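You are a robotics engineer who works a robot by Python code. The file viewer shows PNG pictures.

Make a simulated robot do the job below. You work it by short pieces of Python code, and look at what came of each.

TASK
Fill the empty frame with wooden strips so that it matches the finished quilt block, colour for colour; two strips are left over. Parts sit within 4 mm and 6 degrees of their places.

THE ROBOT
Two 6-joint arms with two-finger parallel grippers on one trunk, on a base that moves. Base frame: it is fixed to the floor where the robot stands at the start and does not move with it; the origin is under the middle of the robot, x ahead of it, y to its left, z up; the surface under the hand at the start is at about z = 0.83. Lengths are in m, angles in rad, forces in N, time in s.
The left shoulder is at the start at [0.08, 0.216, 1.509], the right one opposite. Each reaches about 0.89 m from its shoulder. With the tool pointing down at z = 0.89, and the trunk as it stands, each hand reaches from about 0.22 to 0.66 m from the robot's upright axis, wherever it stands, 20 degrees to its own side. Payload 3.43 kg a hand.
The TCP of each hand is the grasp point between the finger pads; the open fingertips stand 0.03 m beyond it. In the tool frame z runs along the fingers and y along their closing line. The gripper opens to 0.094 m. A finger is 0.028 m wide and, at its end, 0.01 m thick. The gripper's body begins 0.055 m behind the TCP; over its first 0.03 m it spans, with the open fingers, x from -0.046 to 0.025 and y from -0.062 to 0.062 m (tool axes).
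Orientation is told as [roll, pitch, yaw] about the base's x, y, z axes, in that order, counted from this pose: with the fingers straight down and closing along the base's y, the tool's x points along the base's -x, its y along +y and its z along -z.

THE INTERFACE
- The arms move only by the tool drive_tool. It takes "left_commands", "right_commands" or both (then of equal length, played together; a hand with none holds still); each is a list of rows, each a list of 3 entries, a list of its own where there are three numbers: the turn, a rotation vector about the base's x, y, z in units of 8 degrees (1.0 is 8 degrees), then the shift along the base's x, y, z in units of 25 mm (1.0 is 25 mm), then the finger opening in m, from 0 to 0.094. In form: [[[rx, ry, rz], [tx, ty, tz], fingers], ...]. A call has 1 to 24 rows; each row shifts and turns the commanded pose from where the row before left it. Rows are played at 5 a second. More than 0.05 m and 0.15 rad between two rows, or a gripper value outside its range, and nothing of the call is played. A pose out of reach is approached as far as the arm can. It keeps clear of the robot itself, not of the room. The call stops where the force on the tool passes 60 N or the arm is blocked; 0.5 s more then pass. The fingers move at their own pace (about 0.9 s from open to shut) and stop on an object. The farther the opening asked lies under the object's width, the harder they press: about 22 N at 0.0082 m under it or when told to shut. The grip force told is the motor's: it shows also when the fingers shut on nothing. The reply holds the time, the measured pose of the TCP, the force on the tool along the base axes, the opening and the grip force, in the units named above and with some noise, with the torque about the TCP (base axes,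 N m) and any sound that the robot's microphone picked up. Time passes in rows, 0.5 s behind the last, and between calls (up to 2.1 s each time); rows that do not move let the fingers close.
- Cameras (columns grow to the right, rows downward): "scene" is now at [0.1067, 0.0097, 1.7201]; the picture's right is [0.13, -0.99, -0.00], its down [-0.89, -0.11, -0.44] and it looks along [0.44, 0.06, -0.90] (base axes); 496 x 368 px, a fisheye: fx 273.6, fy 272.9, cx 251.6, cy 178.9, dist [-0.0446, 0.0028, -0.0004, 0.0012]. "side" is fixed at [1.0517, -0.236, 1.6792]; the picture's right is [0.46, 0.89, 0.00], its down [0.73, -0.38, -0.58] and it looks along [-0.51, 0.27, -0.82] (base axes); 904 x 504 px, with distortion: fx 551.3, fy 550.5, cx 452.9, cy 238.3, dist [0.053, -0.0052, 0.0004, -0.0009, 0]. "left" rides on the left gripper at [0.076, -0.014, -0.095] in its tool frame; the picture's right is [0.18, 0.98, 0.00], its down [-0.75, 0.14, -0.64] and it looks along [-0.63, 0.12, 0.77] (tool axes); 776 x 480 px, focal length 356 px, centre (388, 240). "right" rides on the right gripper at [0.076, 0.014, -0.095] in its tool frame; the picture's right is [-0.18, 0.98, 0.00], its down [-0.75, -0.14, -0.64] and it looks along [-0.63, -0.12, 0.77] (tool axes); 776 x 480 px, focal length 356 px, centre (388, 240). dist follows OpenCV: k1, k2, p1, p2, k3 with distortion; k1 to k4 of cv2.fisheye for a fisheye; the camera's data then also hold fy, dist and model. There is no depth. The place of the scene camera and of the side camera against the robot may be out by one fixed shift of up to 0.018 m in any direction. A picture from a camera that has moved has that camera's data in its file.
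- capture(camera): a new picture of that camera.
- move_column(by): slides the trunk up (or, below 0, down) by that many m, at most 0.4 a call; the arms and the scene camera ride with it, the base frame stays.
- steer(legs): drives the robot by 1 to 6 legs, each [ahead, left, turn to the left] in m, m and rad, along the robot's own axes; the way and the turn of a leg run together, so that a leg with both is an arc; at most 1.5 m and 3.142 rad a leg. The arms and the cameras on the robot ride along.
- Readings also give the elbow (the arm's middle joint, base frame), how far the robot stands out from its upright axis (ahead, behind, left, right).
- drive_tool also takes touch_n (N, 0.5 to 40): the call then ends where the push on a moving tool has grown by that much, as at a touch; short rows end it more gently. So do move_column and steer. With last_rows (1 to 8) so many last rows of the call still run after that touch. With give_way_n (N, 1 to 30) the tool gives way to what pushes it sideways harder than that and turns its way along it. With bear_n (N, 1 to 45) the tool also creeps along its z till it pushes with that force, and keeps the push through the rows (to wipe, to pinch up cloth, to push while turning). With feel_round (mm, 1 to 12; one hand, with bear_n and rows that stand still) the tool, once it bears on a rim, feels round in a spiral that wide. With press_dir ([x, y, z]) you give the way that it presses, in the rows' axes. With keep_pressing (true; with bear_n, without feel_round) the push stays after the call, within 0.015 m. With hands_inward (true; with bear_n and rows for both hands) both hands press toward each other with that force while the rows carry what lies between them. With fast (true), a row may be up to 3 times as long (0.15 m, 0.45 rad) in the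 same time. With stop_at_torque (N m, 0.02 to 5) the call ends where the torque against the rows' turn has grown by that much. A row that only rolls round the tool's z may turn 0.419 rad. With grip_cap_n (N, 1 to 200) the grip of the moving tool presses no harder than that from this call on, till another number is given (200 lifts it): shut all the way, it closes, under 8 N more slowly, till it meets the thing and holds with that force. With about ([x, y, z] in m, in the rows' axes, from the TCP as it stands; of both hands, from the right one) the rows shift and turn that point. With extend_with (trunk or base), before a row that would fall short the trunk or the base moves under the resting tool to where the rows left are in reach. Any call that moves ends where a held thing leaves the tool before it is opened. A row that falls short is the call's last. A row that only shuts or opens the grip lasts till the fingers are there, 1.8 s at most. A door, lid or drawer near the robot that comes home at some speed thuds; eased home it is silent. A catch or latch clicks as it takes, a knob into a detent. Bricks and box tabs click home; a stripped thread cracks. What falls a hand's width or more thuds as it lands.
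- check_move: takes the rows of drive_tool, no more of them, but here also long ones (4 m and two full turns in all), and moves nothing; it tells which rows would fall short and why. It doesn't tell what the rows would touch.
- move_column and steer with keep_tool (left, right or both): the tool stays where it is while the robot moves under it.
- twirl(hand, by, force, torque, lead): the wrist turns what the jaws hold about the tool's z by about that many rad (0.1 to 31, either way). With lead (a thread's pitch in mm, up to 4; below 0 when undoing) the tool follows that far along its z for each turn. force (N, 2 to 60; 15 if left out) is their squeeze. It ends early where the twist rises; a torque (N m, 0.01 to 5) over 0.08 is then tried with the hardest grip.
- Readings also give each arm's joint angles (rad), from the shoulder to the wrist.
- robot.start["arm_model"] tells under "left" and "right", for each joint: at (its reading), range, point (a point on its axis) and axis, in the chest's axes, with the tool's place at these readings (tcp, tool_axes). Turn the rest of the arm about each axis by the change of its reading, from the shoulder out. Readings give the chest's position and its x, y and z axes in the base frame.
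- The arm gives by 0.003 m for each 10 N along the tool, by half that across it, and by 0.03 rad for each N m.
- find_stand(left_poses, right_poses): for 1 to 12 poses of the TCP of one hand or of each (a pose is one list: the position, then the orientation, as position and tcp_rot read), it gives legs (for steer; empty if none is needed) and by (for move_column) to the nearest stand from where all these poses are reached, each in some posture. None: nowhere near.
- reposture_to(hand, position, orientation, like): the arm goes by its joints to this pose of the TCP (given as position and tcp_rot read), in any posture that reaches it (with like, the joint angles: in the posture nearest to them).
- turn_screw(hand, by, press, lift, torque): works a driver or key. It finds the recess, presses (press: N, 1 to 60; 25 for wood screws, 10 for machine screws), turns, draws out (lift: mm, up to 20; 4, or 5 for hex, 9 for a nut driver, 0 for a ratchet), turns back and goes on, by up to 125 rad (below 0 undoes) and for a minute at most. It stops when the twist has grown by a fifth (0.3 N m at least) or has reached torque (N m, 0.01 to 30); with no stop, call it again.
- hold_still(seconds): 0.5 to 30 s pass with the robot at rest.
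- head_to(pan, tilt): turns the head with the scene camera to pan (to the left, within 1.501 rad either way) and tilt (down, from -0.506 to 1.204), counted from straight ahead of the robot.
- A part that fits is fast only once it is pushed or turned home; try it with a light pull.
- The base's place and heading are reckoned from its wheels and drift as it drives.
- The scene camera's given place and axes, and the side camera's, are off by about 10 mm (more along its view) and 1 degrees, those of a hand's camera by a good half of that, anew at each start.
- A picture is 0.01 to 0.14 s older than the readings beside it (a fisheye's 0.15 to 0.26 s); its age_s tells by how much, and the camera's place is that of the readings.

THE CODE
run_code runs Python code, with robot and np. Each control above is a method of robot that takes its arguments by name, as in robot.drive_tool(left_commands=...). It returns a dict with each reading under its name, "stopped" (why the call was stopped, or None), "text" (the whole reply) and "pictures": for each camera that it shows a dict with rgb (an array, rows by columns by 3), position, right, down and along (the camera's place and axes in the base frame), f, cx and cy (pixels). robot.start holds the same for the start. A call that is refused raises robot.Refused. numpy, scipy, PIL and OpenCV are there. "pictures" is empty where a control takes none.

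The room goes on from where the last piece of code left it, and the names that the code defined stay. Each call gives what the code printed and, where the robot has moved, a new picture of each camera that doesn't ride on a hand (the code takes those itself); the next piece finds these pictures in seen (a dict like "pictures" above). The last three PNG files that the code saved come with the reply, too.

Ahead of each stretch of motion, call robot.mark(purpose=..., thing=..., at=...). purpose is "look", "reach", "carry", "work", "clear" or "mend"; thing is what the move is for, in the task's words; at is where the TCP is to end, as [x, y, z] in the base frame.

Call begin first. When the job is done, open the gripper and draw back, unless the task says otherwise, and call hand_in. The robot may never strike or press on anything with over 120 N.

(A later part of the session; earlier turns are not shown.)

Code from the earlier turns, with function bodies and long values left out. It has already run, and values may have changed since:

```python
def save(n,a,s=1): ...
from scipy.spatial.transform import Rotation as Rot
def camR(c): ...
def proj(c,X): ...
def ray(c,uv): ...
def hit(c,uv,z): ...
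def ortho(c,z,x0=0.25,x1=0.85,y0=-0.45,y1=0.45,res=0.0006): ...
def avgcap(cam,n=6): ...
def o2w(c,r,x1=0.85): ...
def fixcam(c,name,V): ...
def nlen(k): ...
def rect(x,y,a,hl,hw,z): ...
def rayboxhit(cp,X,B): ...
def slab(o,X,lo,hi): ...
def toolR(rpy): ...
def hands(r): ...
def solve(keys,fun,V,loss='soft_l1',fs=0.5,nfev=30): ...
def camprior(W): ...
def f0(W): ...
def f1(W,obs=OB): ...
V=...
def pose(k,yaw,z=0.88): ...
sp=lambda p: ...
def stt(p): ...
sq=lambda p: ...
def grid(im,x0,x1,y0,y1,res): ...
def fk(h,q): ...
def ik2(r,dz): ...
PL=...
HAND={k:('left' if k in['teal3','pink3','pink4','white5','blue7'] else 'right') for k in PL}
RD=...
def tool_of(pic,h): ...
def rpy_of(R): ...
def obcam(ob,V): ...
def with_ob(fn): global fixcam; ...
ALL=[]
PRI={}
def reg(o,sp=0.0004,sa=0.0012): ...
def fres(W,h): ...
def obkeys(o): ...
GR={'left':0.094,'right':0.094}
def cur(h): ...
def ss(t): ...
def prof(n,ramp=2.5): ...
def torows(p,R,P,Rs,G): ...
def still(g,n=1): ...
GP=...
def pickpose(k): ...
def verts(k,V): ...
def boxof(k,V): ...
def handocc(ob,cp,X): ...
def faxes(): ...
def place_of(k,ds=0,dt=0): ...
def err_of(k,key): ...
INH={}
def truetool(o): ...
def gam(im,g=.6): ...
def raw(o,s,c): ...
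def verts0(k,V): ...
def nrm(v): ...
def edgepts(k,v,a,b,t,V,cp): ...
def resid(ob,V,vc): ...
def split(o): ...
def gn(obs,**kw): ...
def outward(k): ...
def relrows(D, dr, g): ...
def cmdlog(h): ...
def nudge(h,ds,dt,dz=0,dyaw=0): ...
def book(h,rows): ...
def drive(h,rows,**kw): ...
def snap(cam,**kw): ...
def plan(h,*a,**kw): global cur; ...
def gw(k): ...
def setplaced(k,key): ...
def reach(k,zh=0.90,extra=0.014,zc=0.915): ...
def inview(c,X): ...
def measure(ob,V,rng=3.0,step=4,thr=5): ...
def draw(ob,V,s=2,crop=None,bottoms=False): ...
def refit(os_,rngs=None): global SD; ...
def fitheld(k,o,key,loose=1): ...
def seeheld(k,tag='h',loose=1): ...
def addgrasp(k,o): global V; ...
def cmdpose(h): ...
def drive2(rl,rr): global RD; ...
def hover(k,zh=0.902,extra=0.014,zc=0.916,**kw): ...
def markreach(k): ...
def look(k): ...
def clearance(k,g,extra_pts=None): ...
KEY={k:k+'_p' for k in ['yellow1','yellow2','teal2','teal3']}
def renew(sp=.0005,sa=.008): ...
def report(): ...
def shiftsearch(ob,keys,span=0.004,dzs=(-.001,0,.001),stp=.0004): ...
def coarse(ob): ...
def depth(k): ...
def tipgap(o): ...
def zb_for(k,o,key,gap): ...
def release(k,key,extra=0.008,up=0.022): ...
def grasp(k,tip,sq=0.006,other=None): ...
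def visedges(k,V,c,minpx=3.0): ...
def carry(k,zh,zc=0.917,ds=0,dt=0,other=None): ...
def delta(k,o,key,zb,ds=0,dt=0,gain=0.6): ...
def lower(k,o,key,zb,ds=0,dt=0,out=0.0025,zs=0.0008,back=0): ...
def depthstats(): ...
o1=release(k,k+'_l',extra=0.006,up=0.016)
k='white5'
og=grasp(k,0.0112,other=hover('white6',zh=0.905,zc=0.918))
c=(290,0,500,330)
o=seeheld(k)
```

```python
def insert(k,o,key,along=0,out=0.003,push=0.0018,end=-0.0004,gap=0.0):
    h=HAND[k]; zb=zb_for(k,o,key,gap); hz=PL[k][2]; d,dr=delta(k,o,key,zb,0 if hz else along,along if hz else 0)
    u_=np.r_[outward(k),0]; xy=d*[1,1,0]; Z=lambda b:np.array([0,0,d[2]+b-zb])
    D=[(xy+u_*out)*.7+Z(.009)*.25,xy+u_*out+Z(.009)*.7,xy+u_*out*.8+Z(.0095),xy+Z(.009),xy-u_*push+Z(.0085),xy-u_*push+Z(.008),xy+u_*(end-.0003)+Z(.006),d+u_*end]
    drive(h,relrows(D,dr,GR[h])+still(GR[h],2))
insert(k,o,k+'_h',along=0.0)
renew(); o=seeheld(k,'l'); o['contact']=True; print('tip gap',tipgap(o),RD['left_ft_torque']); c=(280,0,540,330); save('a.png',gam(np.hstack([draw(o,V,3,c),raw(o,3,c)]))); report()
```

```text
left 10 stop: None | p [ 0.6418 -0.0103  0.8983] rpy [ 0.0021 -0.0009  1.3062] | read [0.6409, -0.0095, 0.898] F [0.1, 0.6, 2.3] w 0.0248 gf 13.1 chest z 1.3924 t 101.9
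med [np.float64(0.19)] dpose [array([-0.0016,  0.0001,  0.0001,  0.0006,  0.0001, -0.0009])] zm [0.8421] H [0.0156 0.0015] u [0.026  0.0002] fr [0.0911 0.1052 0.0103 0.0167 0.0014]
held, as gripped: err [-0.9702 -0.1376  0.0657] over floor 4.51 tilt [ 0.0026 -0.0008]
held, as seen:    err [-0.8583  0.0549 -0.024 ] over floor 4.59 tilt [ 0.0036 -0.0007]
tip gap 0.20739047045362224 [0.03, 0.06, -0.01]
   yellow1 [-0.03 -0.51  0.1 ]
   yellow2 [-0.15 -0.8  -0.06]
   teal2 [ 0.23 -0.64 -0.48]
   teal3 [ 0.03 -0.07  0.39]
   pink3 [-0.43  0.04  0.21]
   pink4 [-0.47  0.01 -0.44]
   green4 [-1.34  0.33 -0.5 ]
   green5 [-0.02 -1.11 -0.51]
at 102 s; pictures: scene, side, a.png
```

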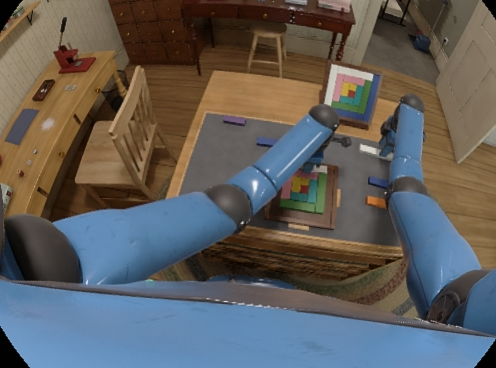

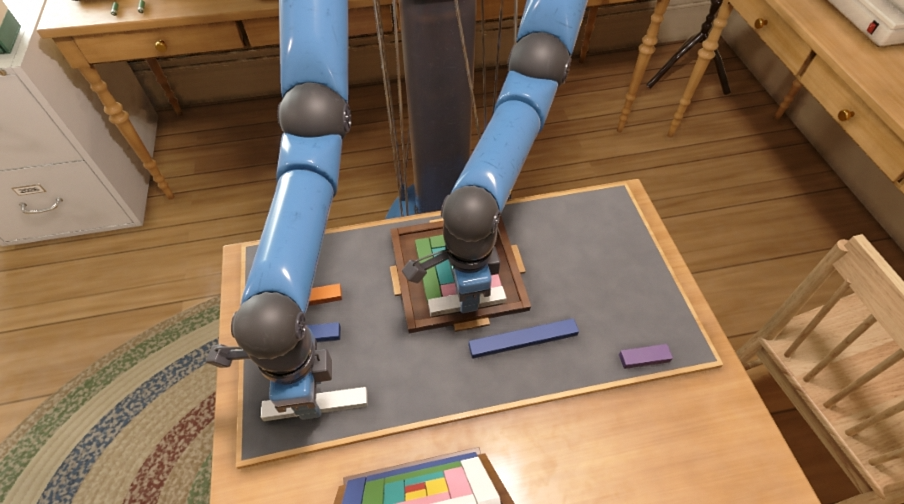

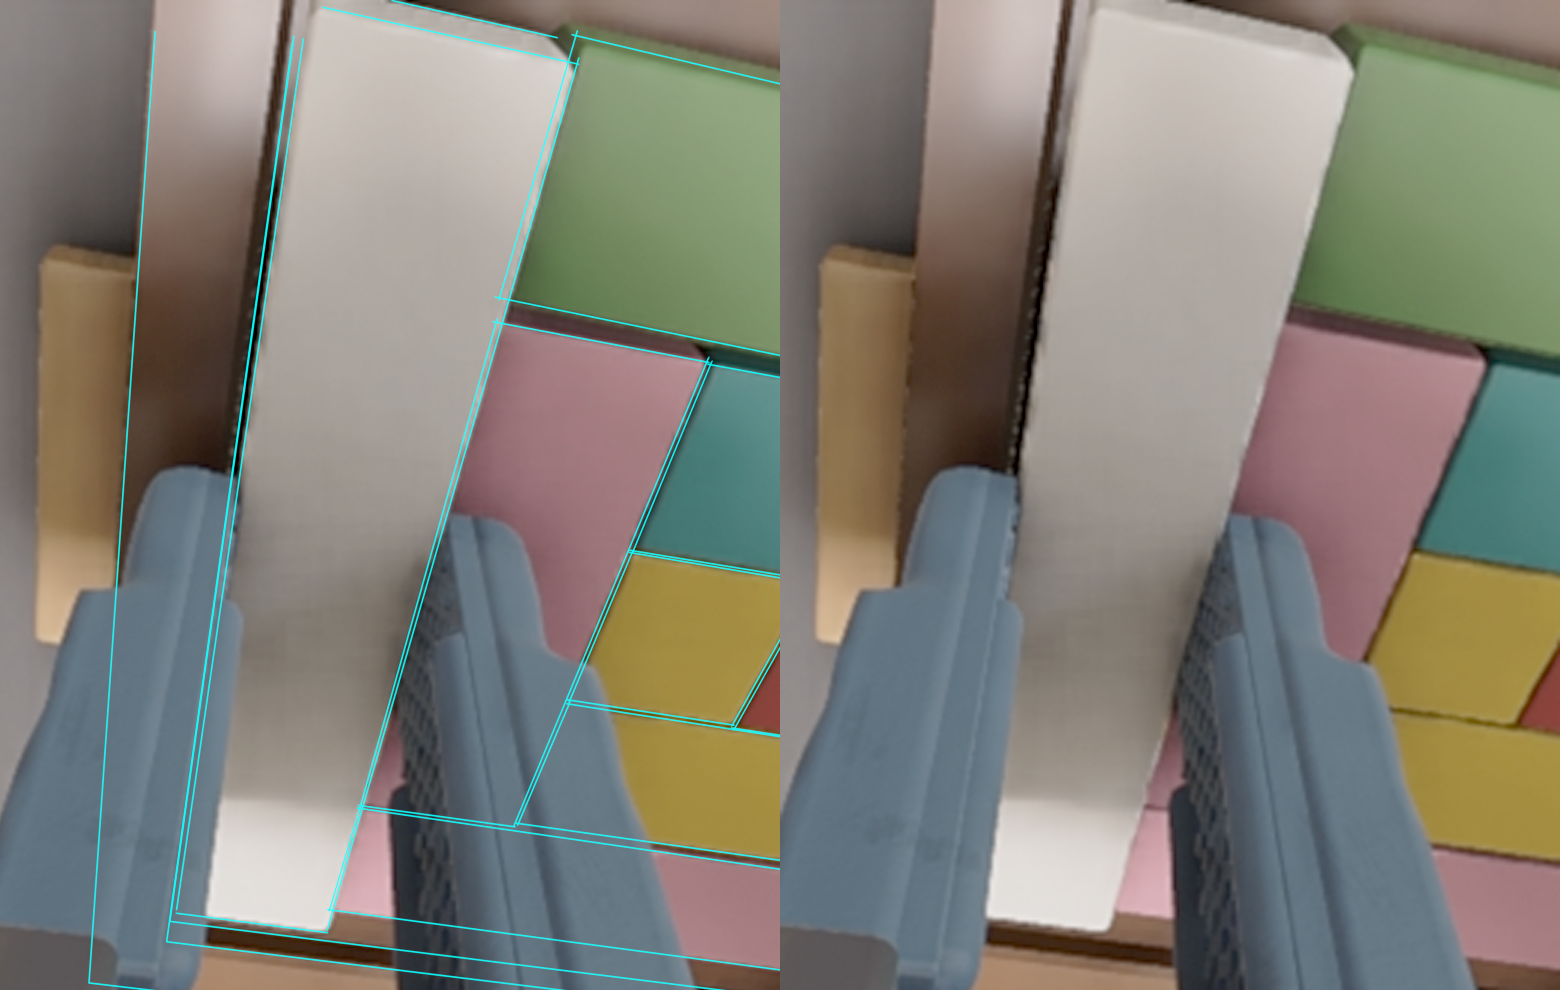

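```python
def release(k,key,extra=0.006,up=0.016,pre=None):
    h=HAND[k]; p,R=cmdpose(h); g=gw(k)+extra
    robot.mark(purpose='clear',thing=k[:-1]+' strip',at=[float(p[0]),float(p[1]),float(p[2]+up)])
    r=drive(h,(relrows([pre],[0,0,0],GR[h]) if pre is not None else [])+still(g)+relrows([[0,0,up*.2],[0,0,up*.65],[0,0,up]],[0,0,0],g)); renew(.0008,.01); setplaced(k,key); KEY[k]=k+'_p'
    o=snap(h); o['fresh']=list(KEY.values()); refit([o]); report(); return o
o1=release(k,k+'_l',pre=[0,0,0.0006]); save('a.png',draw(o1,V,2)); save('b.png',gam(o1['pic']['rgb'],.8),2)
```

```text
left 5 stop: None | p [ 0.6421 -0.0093  0.9129] rpy [-0.0022 -0.0021  1.3045] | read [0.6416, -0.0104, 0.9133] F [-0.1, 0.1, 0.2] w 0.0307 gf 0.0 chest z 1.3924 t 103.4
med [np.float64(0.15)] dpose [array([-0.0013, -0.0014,  0.0003, -0.    ,  0.0007,  0.0009])] zm [0.8421] H [0.0156 0.0015] u [0.026  0.0002] fr [0.0911 0.1052 0.0103 0.0167 0.0014]
   yellow1 [-0.15 -0.57  0.11]
   yellow2 [-0.34 -0.82 -0.01]
   teal2 [ 0.01  0.59 -0.17]
   teal3 [-0.45 -0.27  0.31]
   pink3 [ 0.78 -0.02  0.15]
   pink4 [-0.97 -0.04 -0.25]
   green4 [-1.43  0.21 -0.52]
   green5 [-0.85 -1.19 -0.38]
   white5 [ 0.86  0.28 -0.07]
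at 103 s; pictures: scene, side, a.png, b.png
```

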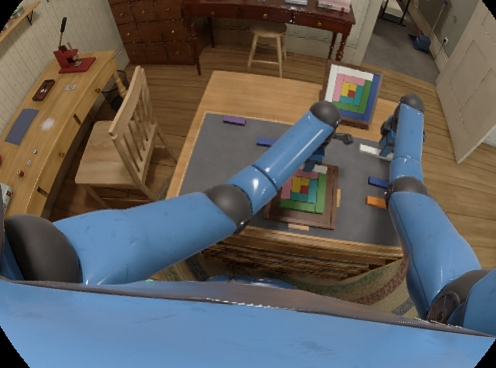

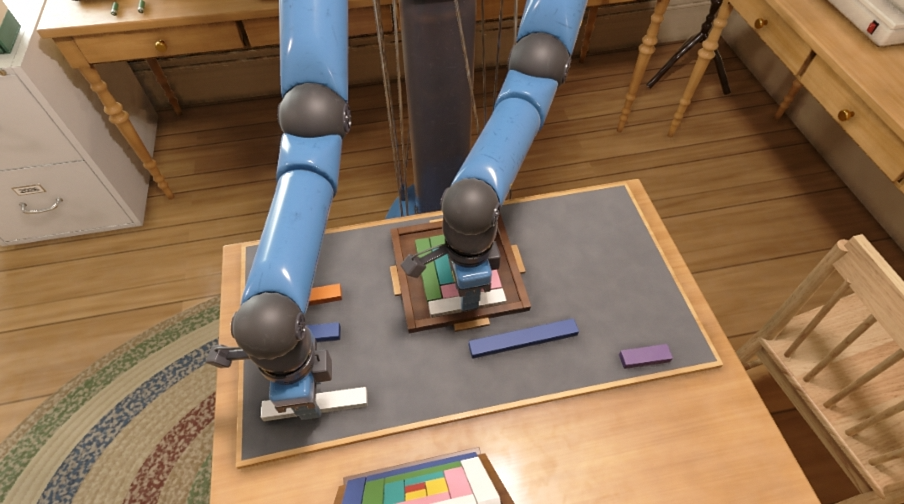

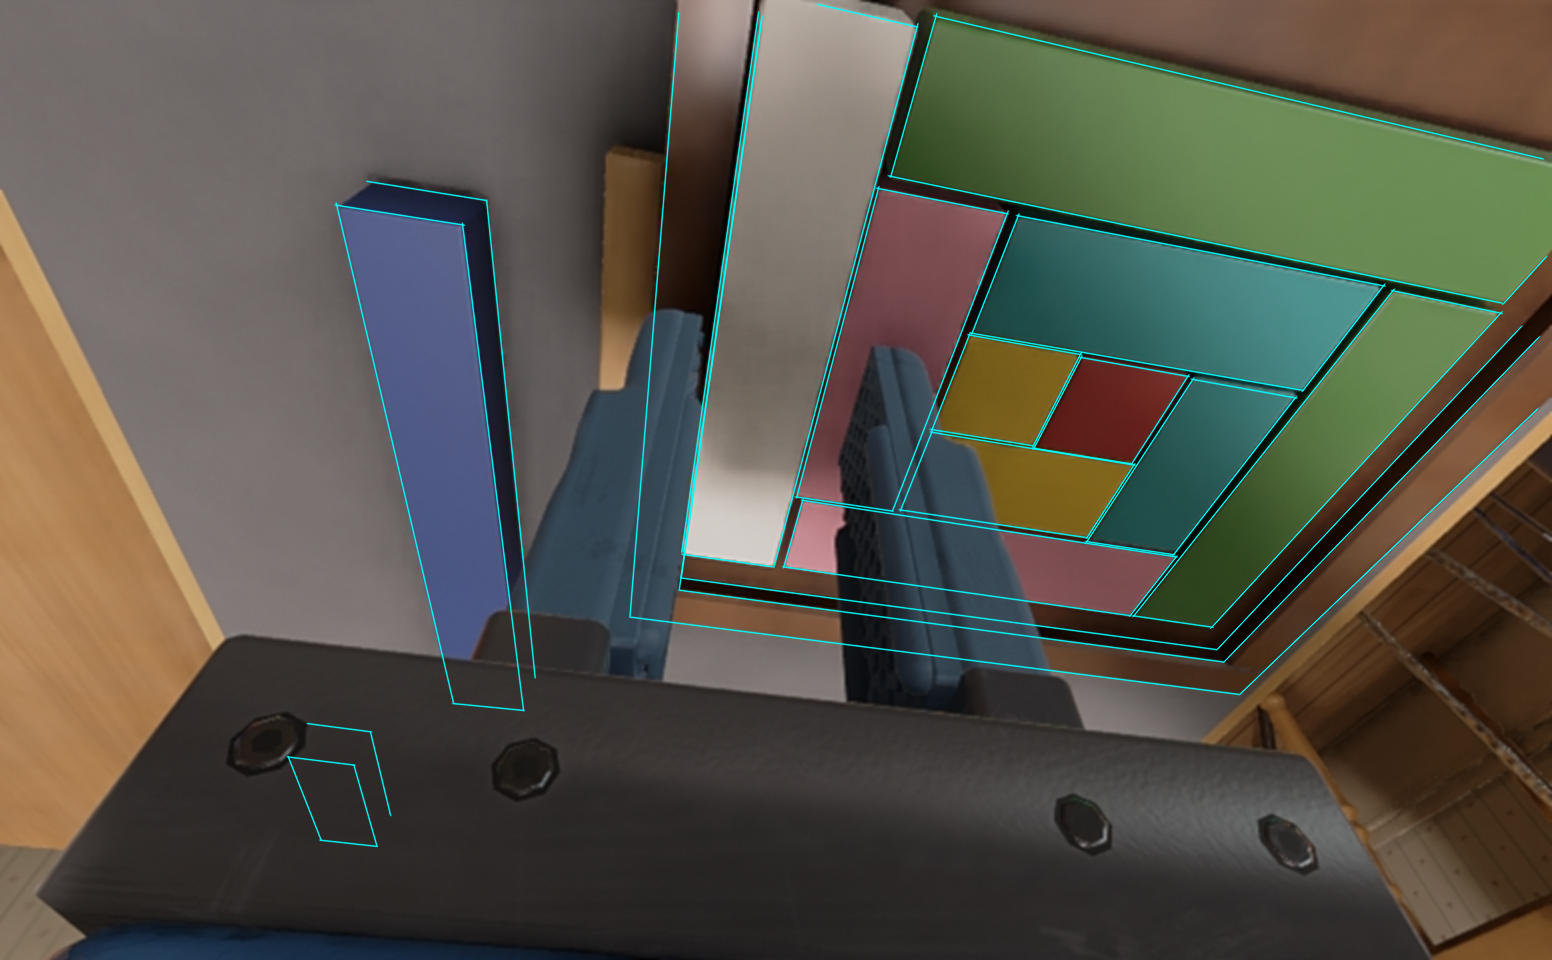

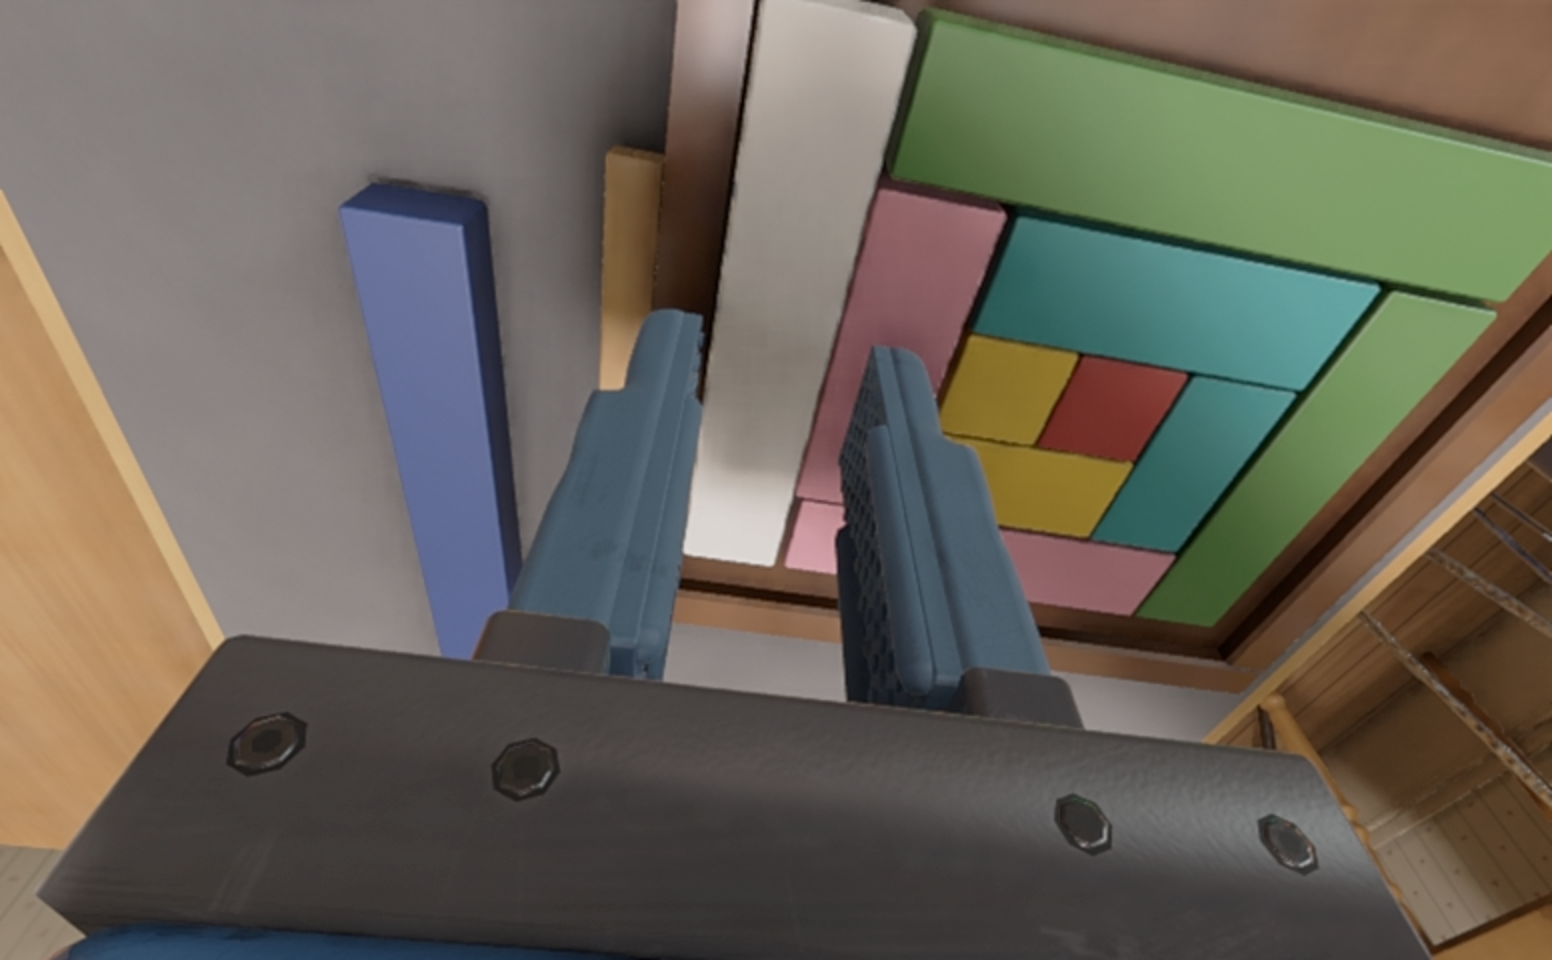

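```python
for q,off in [('white6',-.012),('blue6',-.012),('blue7',-.024)]: GP[q]=GP[q][:3]+(off,)
k='white6'; o=look(k); markreach(k)
og=grasp(k,0.0112,other=plan('left',[0.80,0.35,0.96],rpy_of(cmdpose('left')[1])[2],g=0.06)); c=(280,0,490,340); save('a.png',gam(np.hstack([draw(og,V,3,c),raw(og,3,c)])))
def heights(obs,ks=None):
    # free height and tilt of each placed strip, from the given pictures
    for q in ks or KEY:
        key=KEY[q]; v0=V[key].copy(); pr=PRI[key]; z0=V['zm'][0]+V['fr'][2]+V['H'][0]/2; Ms=[x['M'] for x in obs]
        V[key]=np.r_[v0,z0,0,0]; PRI[key]=(V[key].copy(),np.array([.003,.003,.03,.004,.1,.05]))
        for rng in (3,2.5,2):
            for x in obs: measure(x,V,rng=rng if x['cam']!='side' else 1.8)
            sd=gn(obs,free=[key],extra=False) if any(m[0]==key for x in obs for m in x['M']) else {key:np.full(6,np.nan)}
        print('  ',q,'err',err_of(q,key).round(2),'dz %.2f +- %.2f'%((V[key][3]-z0)*1e3,sd[key][3]*1e3),'tilt deg',np.degrees(V[key][4:]).round(1))
        V[key]=v0; PRI[key]=pr
        for x,M in zip(obs,Ms): x['M']=M
os_=snap('side',n=8); measure(os_,V,rng=1.8); SD=gn(ALL); heights([o1,os_],['white5','green5','pink4'])
c2=(385,205,540,335); save('c.png',np.hstack([draw(os_,V,5,c2),raw(os_,5,c2)]))
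```

```text
med [np.float64(0.19)] dpose [array([-0.0004,  0.0005,  0.0003,  0.001 ,  0.0017, -0.0012])] zm [0.8421] H [0.0156 0.0015] u [0.026  0.0002] fr [0.0911 0.1052 0.0103 0.0167 0.0014]
pick shift [ 0.0001 -0.    ] 0.0003236637129202524 tool [0.0041 0.0103 0.9056] [-0.0005 -0.0033 -0.0033]
both 13 stop None [([0.802, 0.3507, 0.9595], [0.9, 0.0, 0.2], 0.06), ([0.6818, -0.3044, 0.8831], [0.3, -0.8, 1.2], 0.0247)] [0.1494, 0.2157, 1.3924] 106.4
med [np.float64(0.16)] dpose [array([ 0.0003, -0.0007,  0.0005, -0.0001,  0.0007, -0.0002])] zm [0.8421] H [0.0156 0.0015] u [0.026  0.0002] fr [0.0911 0.1052 0.0103 0.0167 0.0014]
in hand (array([-0.0118, -0.0001,  0.0335]), np.float64(0.004964875764665866)) depth 0.004577556534241911 moved [ 0.0006 -0.0001  0.0013] tool err [ 0.0006  0.0004 -0.    ] [-0.0001  0.0044 -0.0037]
   white5 err [ 0.89  1.22 -0.03] dz -0.65 +- 0.44 tilt deg [-0.3  0.3]
   green5 err [-1.1  -0.57  0.24] dz -0.57 +- 2.04 tilt deg [-0.8  0.2]
   pink4 err [-0.57 -0.16  0.07] dz 0.16 +- 0.58 tilt deg [-0.1  0.3]
at 106 s; pictures: scene, side, a.png, c.png
```

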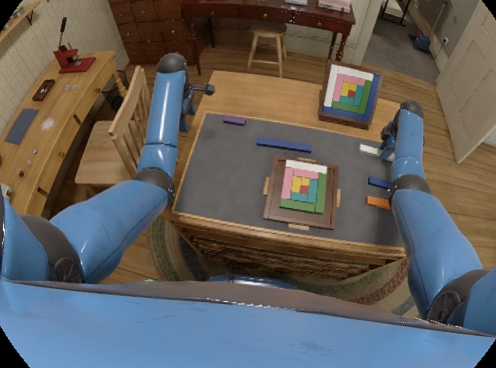

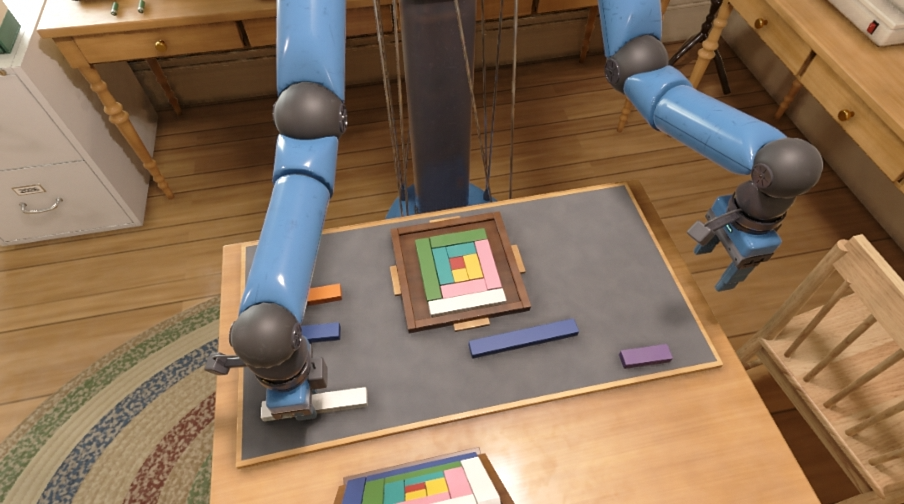

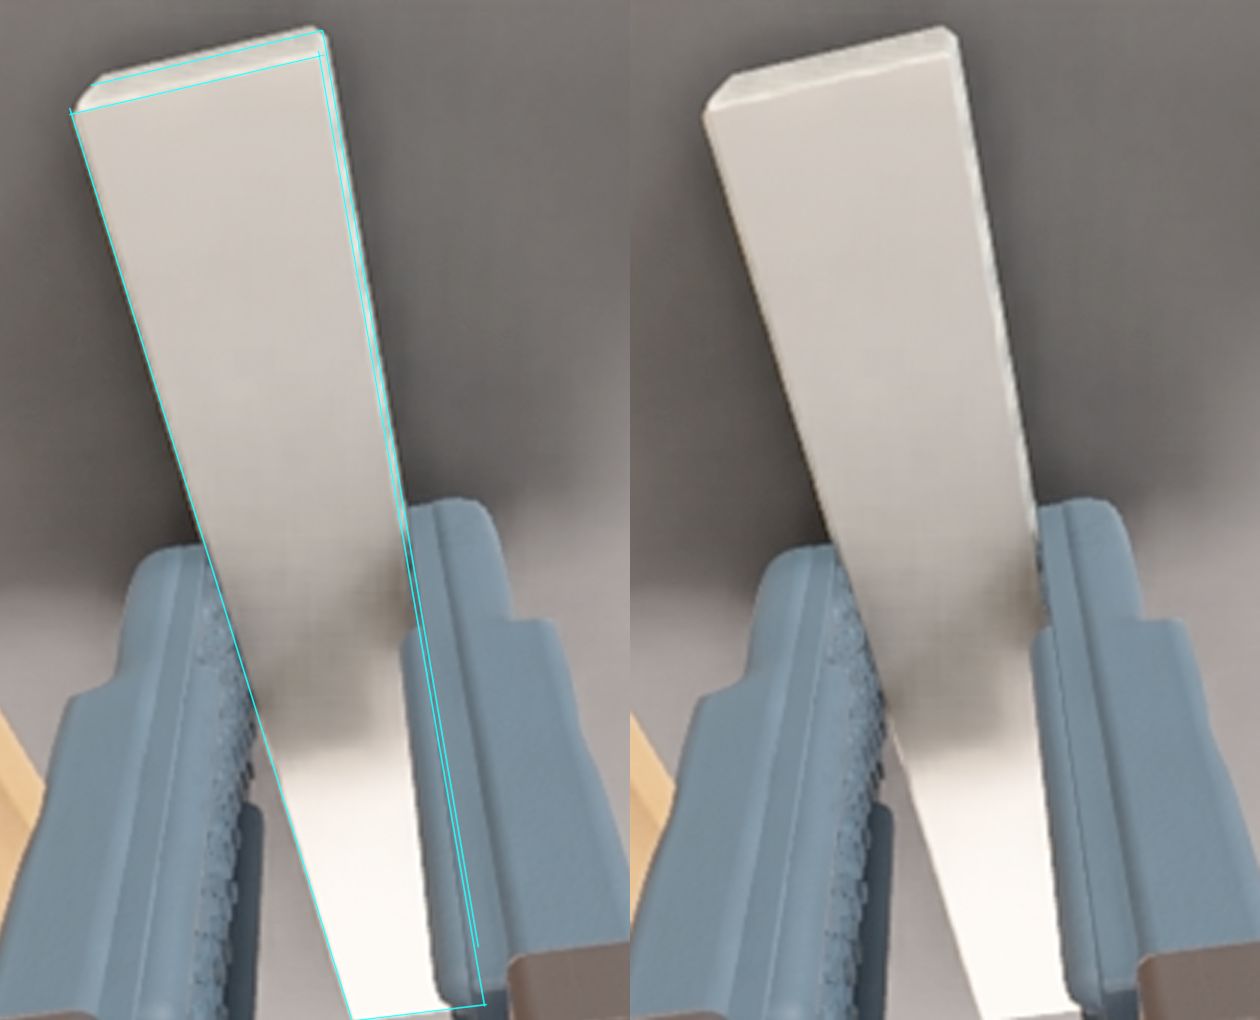

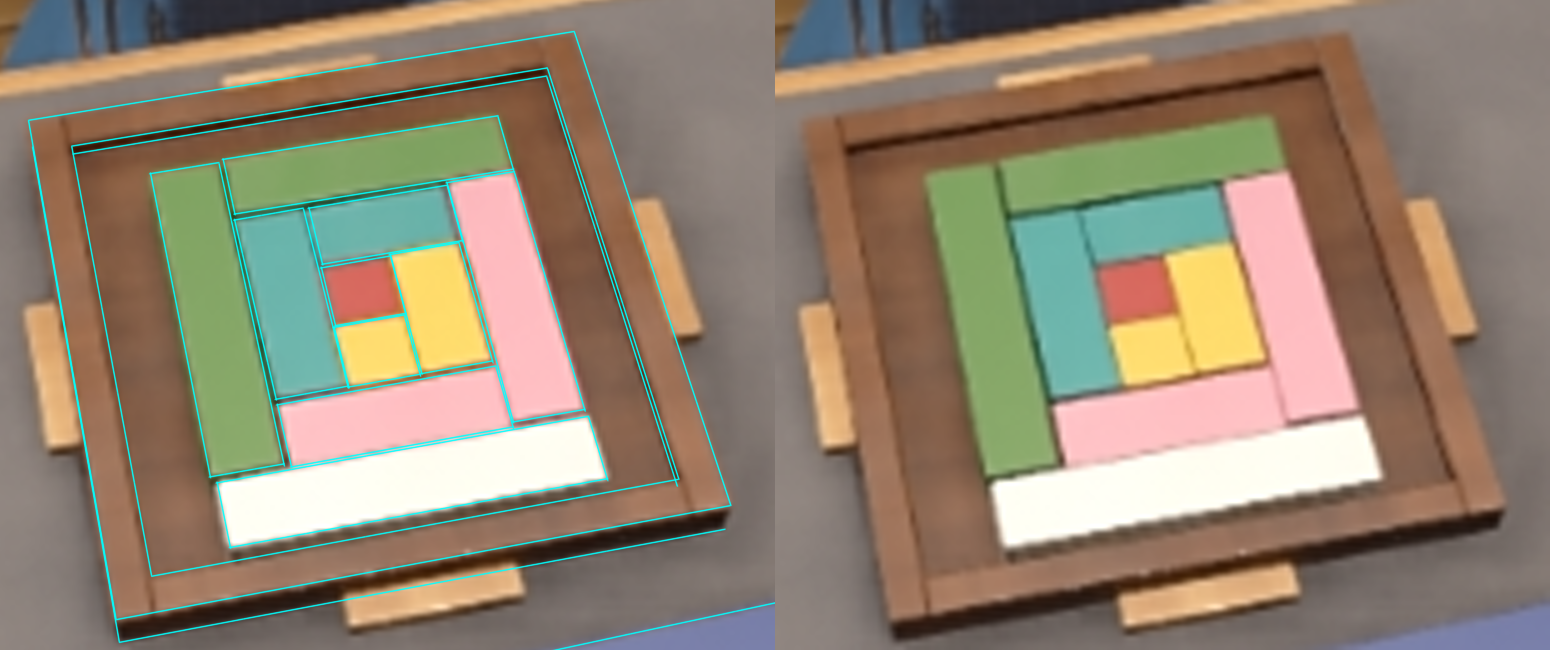

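```python
carry(k,0.916,zc=0.923,dt=0.003); o=seeheld(k); save('b.png',draw(o,V,2)); report()
```

```text
right 15 stop: None | p [0.588  0.0874 0.9155] rpy [-0.0022 -0.0049 -0.2625] | read [0.59, 0.0904, 0.9144] F [0.2, 0.1, -0.3] w 0.0247 gf 13.3 chest z 1.3924 t 109.7
med [np.float64(0.13)] dpose [array([-0.    ,  0.0009, -0.0001,  0.0023,  0.0001, -0.0009])] zm [0.8421] H [0.0156 0.0015] u [0.026  0.0002] fr [0.0911 0.1052 0.0102 0.0167 0.0014]
held, as gripped: err [-0.7124  2.6254  0.6218] over floor 21.74 tilt [ 0.0001 -0.0086]
held, as seen:    err [-1.3027  2.5616  0.6333] over floor 21.75 tilt [-0.0002 -0.0013]
   yellow1 [-0.13 -0.12  0.06]
   yellow2 [-0.29 -0.41  0.31]
   teal2 [ 0.05  0.63 -0.27]
   teal3 [-0.43  0.13  0.21]
   pink3 [0.91 0.23 0.05]
   pink4 [-0.94  0.06 -0.27]
   green4 [-1.47  0.51 -0.51]
   green5 [-0.85 -0.69 -0.35]
   white5 [ 0.89  0.43 -0.11]
at 110 s; pictures: scene, side, b.png
```

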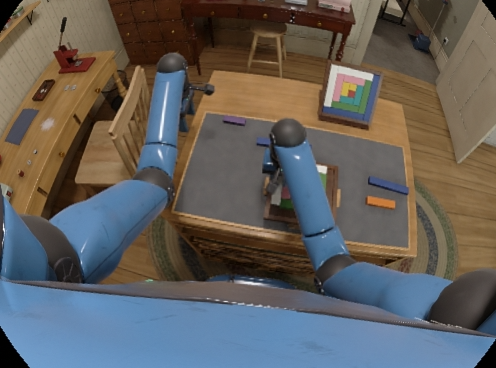

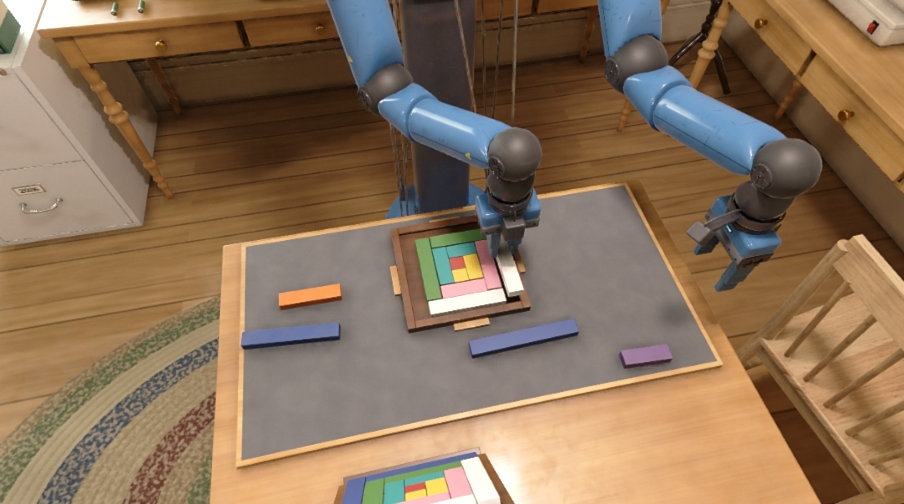

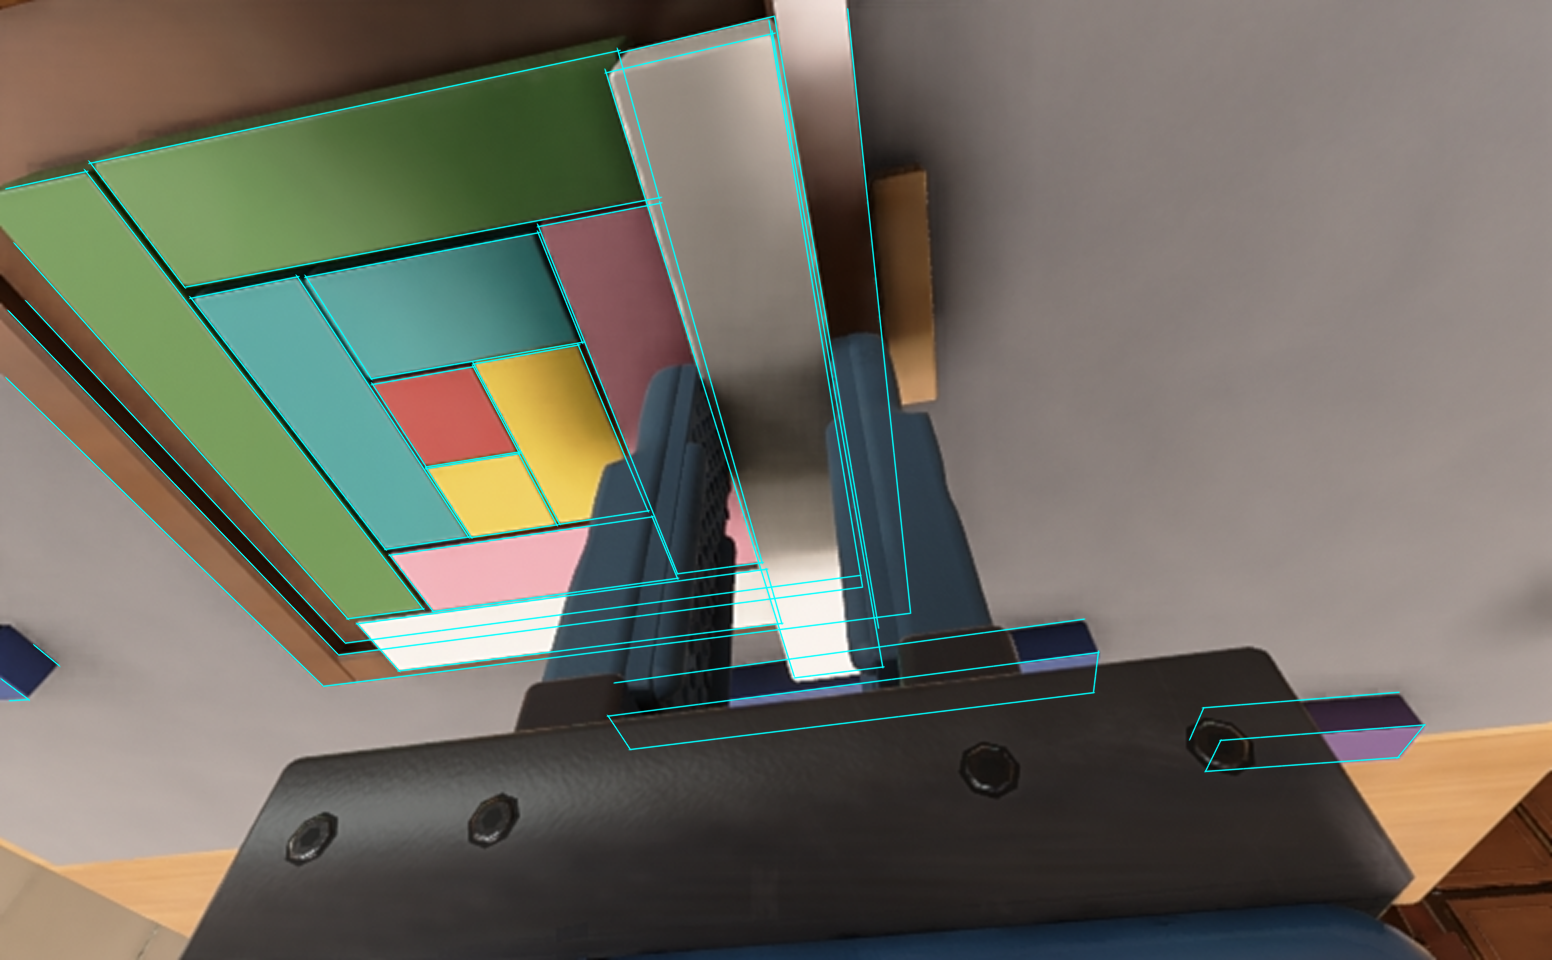

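```python
insert(k,o,k+'_h',along=0.0,gap=0.0002,end=-0.0001)
renew(); o=seeheld(k,'l'); o['contact']=True; print('tip gap',tipgap(o),RD['right_ft_torque']); c=(240,0,500,350); save('a.png',gam(np.hstack([draw(o,V,3,c),raw(o,3,c)]))); report()
```

```text
right 10 stop: None | p [0.5897 0.0846 0.8999] rpy [-0.0029  0.0037 -0.272 ] | read [0.5897, 0.0868, 0.8982] F [1.0, -1.7, -0.8] w 0.0247 gf 12.9 chest z 1.3924 t 111.8
med [np.float64(0.12)] dpose [array([-0.0003,  0.0012, -0.0016,  0.0007,  0.0018, -0.0008])] zm [0.8422] H [0.0156 0.0014] u [0.026  0.0002] fr [0.0911 0.1052 0.0102 0.0167 0.0014]
held, as gripped: err [0.787  0.1978 0.0781] over floor 4.27 tilt [-0.0026  0.0013]
held, as seen:    err [ 0.2317 -0.0425  0.0162] over floor 4.27 tilt [-0.0021  0.0027]
tip gap -0.2194236997730848 [0.01, -0.02, 0.05]
   yellow1 [-0.41  0.13  0.02]
   yellow2 [-0.46 -0.25  0.3 ]
   teal2 [ 0.02  0.15 -0.66]
   teal3 [-0.3   0.48  0.09]
   pink3 [ 0.8  -0.01  0.13]
   pink4 [-0.97 -0.65 -0.12]
   green4 [-1.43 -0.11 -0.25]
   green5 [ 0.32 -0.25 -0.3 ]
   white5 [ 0.46 -0.3  -0.16]
at 112 s; pictures: scene, side, a.png
```

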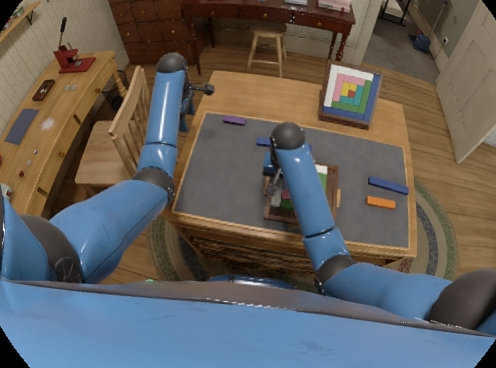

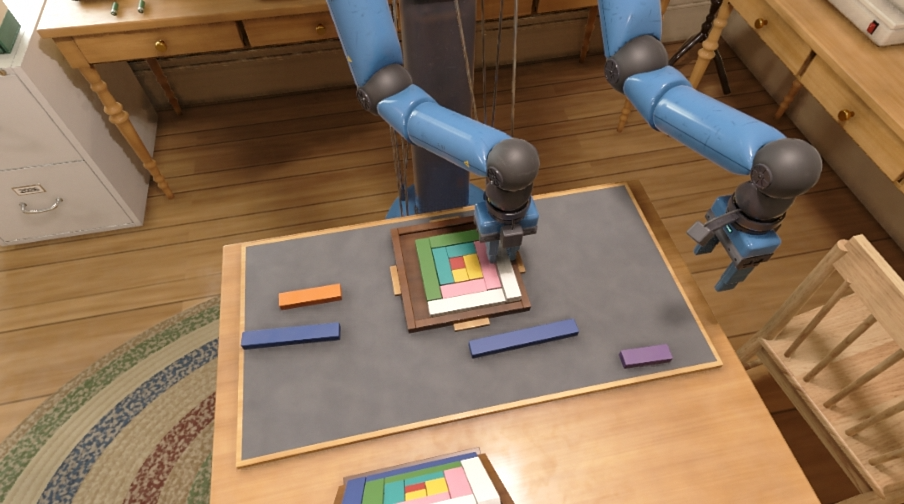

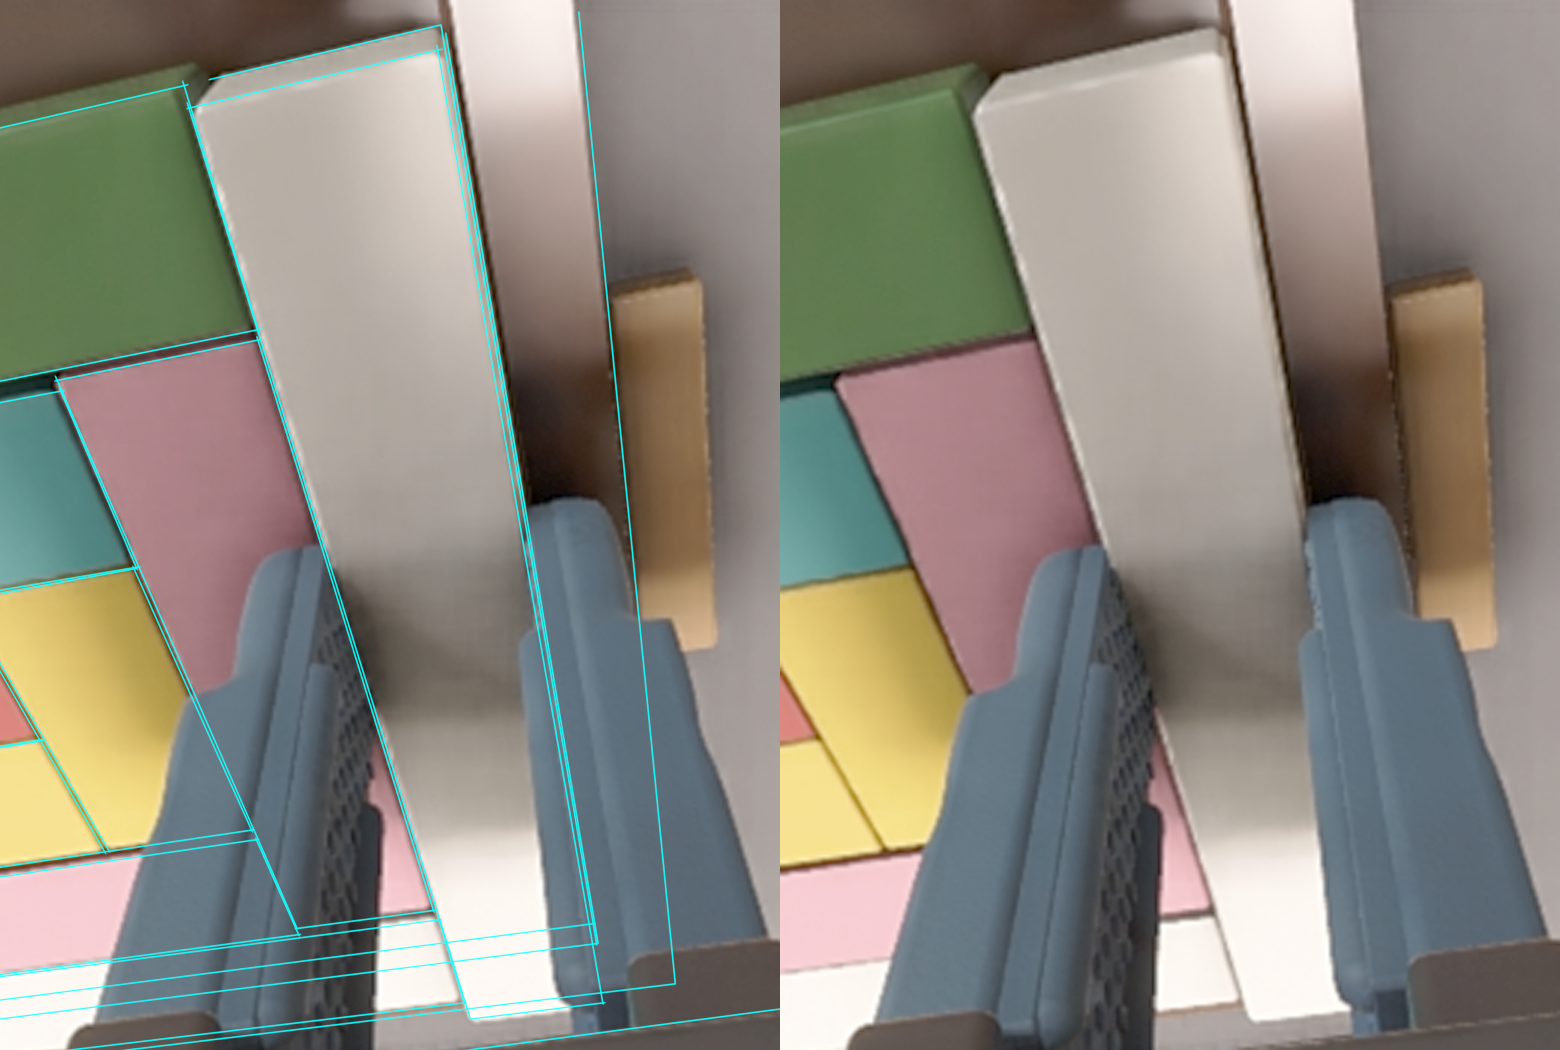

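```python
o1=release(k,k+'_l'); save('a.png',draw(o1,V,2)); heights([o1],['white6']); save('b.png',o1['pic']['rgb'],2)
```

```text
right 4 stop: None | p [0.5887 0.0869 0.9149] rpy [-0.0012  0.0054 -0.2714] | read [0.5889, 0.0865, 0.9149] F [0.5, -0.6, 0.0] w 0.0306 gf 0.1 chest z 1.3924 t 113.5
med [np.float64(0.14)] dpose [array([-0.    , -0.0004, -0.0005, -0.0012,  0.0001, -0.0002])] zm [0.8422] H [0.0156 0.0014] u [0.026  0.0002] fr [0.0911 0.1052 0.0102 0.0167 0.0014]
   yellow1 [-0.52  0.25  0.03]
   yellow2 [-0.51 -0.13  0.06]
   teal2 [ 0.   -0.19 -0.93]
   teal3 [-0.34  0.43  0.27]
   pink3 [ 0.95 -0.04  0.25]
   pink4 [-1.08 -0.75 -0.14]
   green4 [-1.58 -0.42 -0.18]
   green5 [ 1.   -0.18 -0.17]
   white5 [ 0.15 -0.58  0.07]
   white6 [ 2.23 -0.06 -1.19]
   white6 err [ 2.22 -1.68 -0.87] dz 0.61 +- 2.41 tilt deg [6.2 0.6]
at 114 s; pictures: scene, side, a.png, b.png
```

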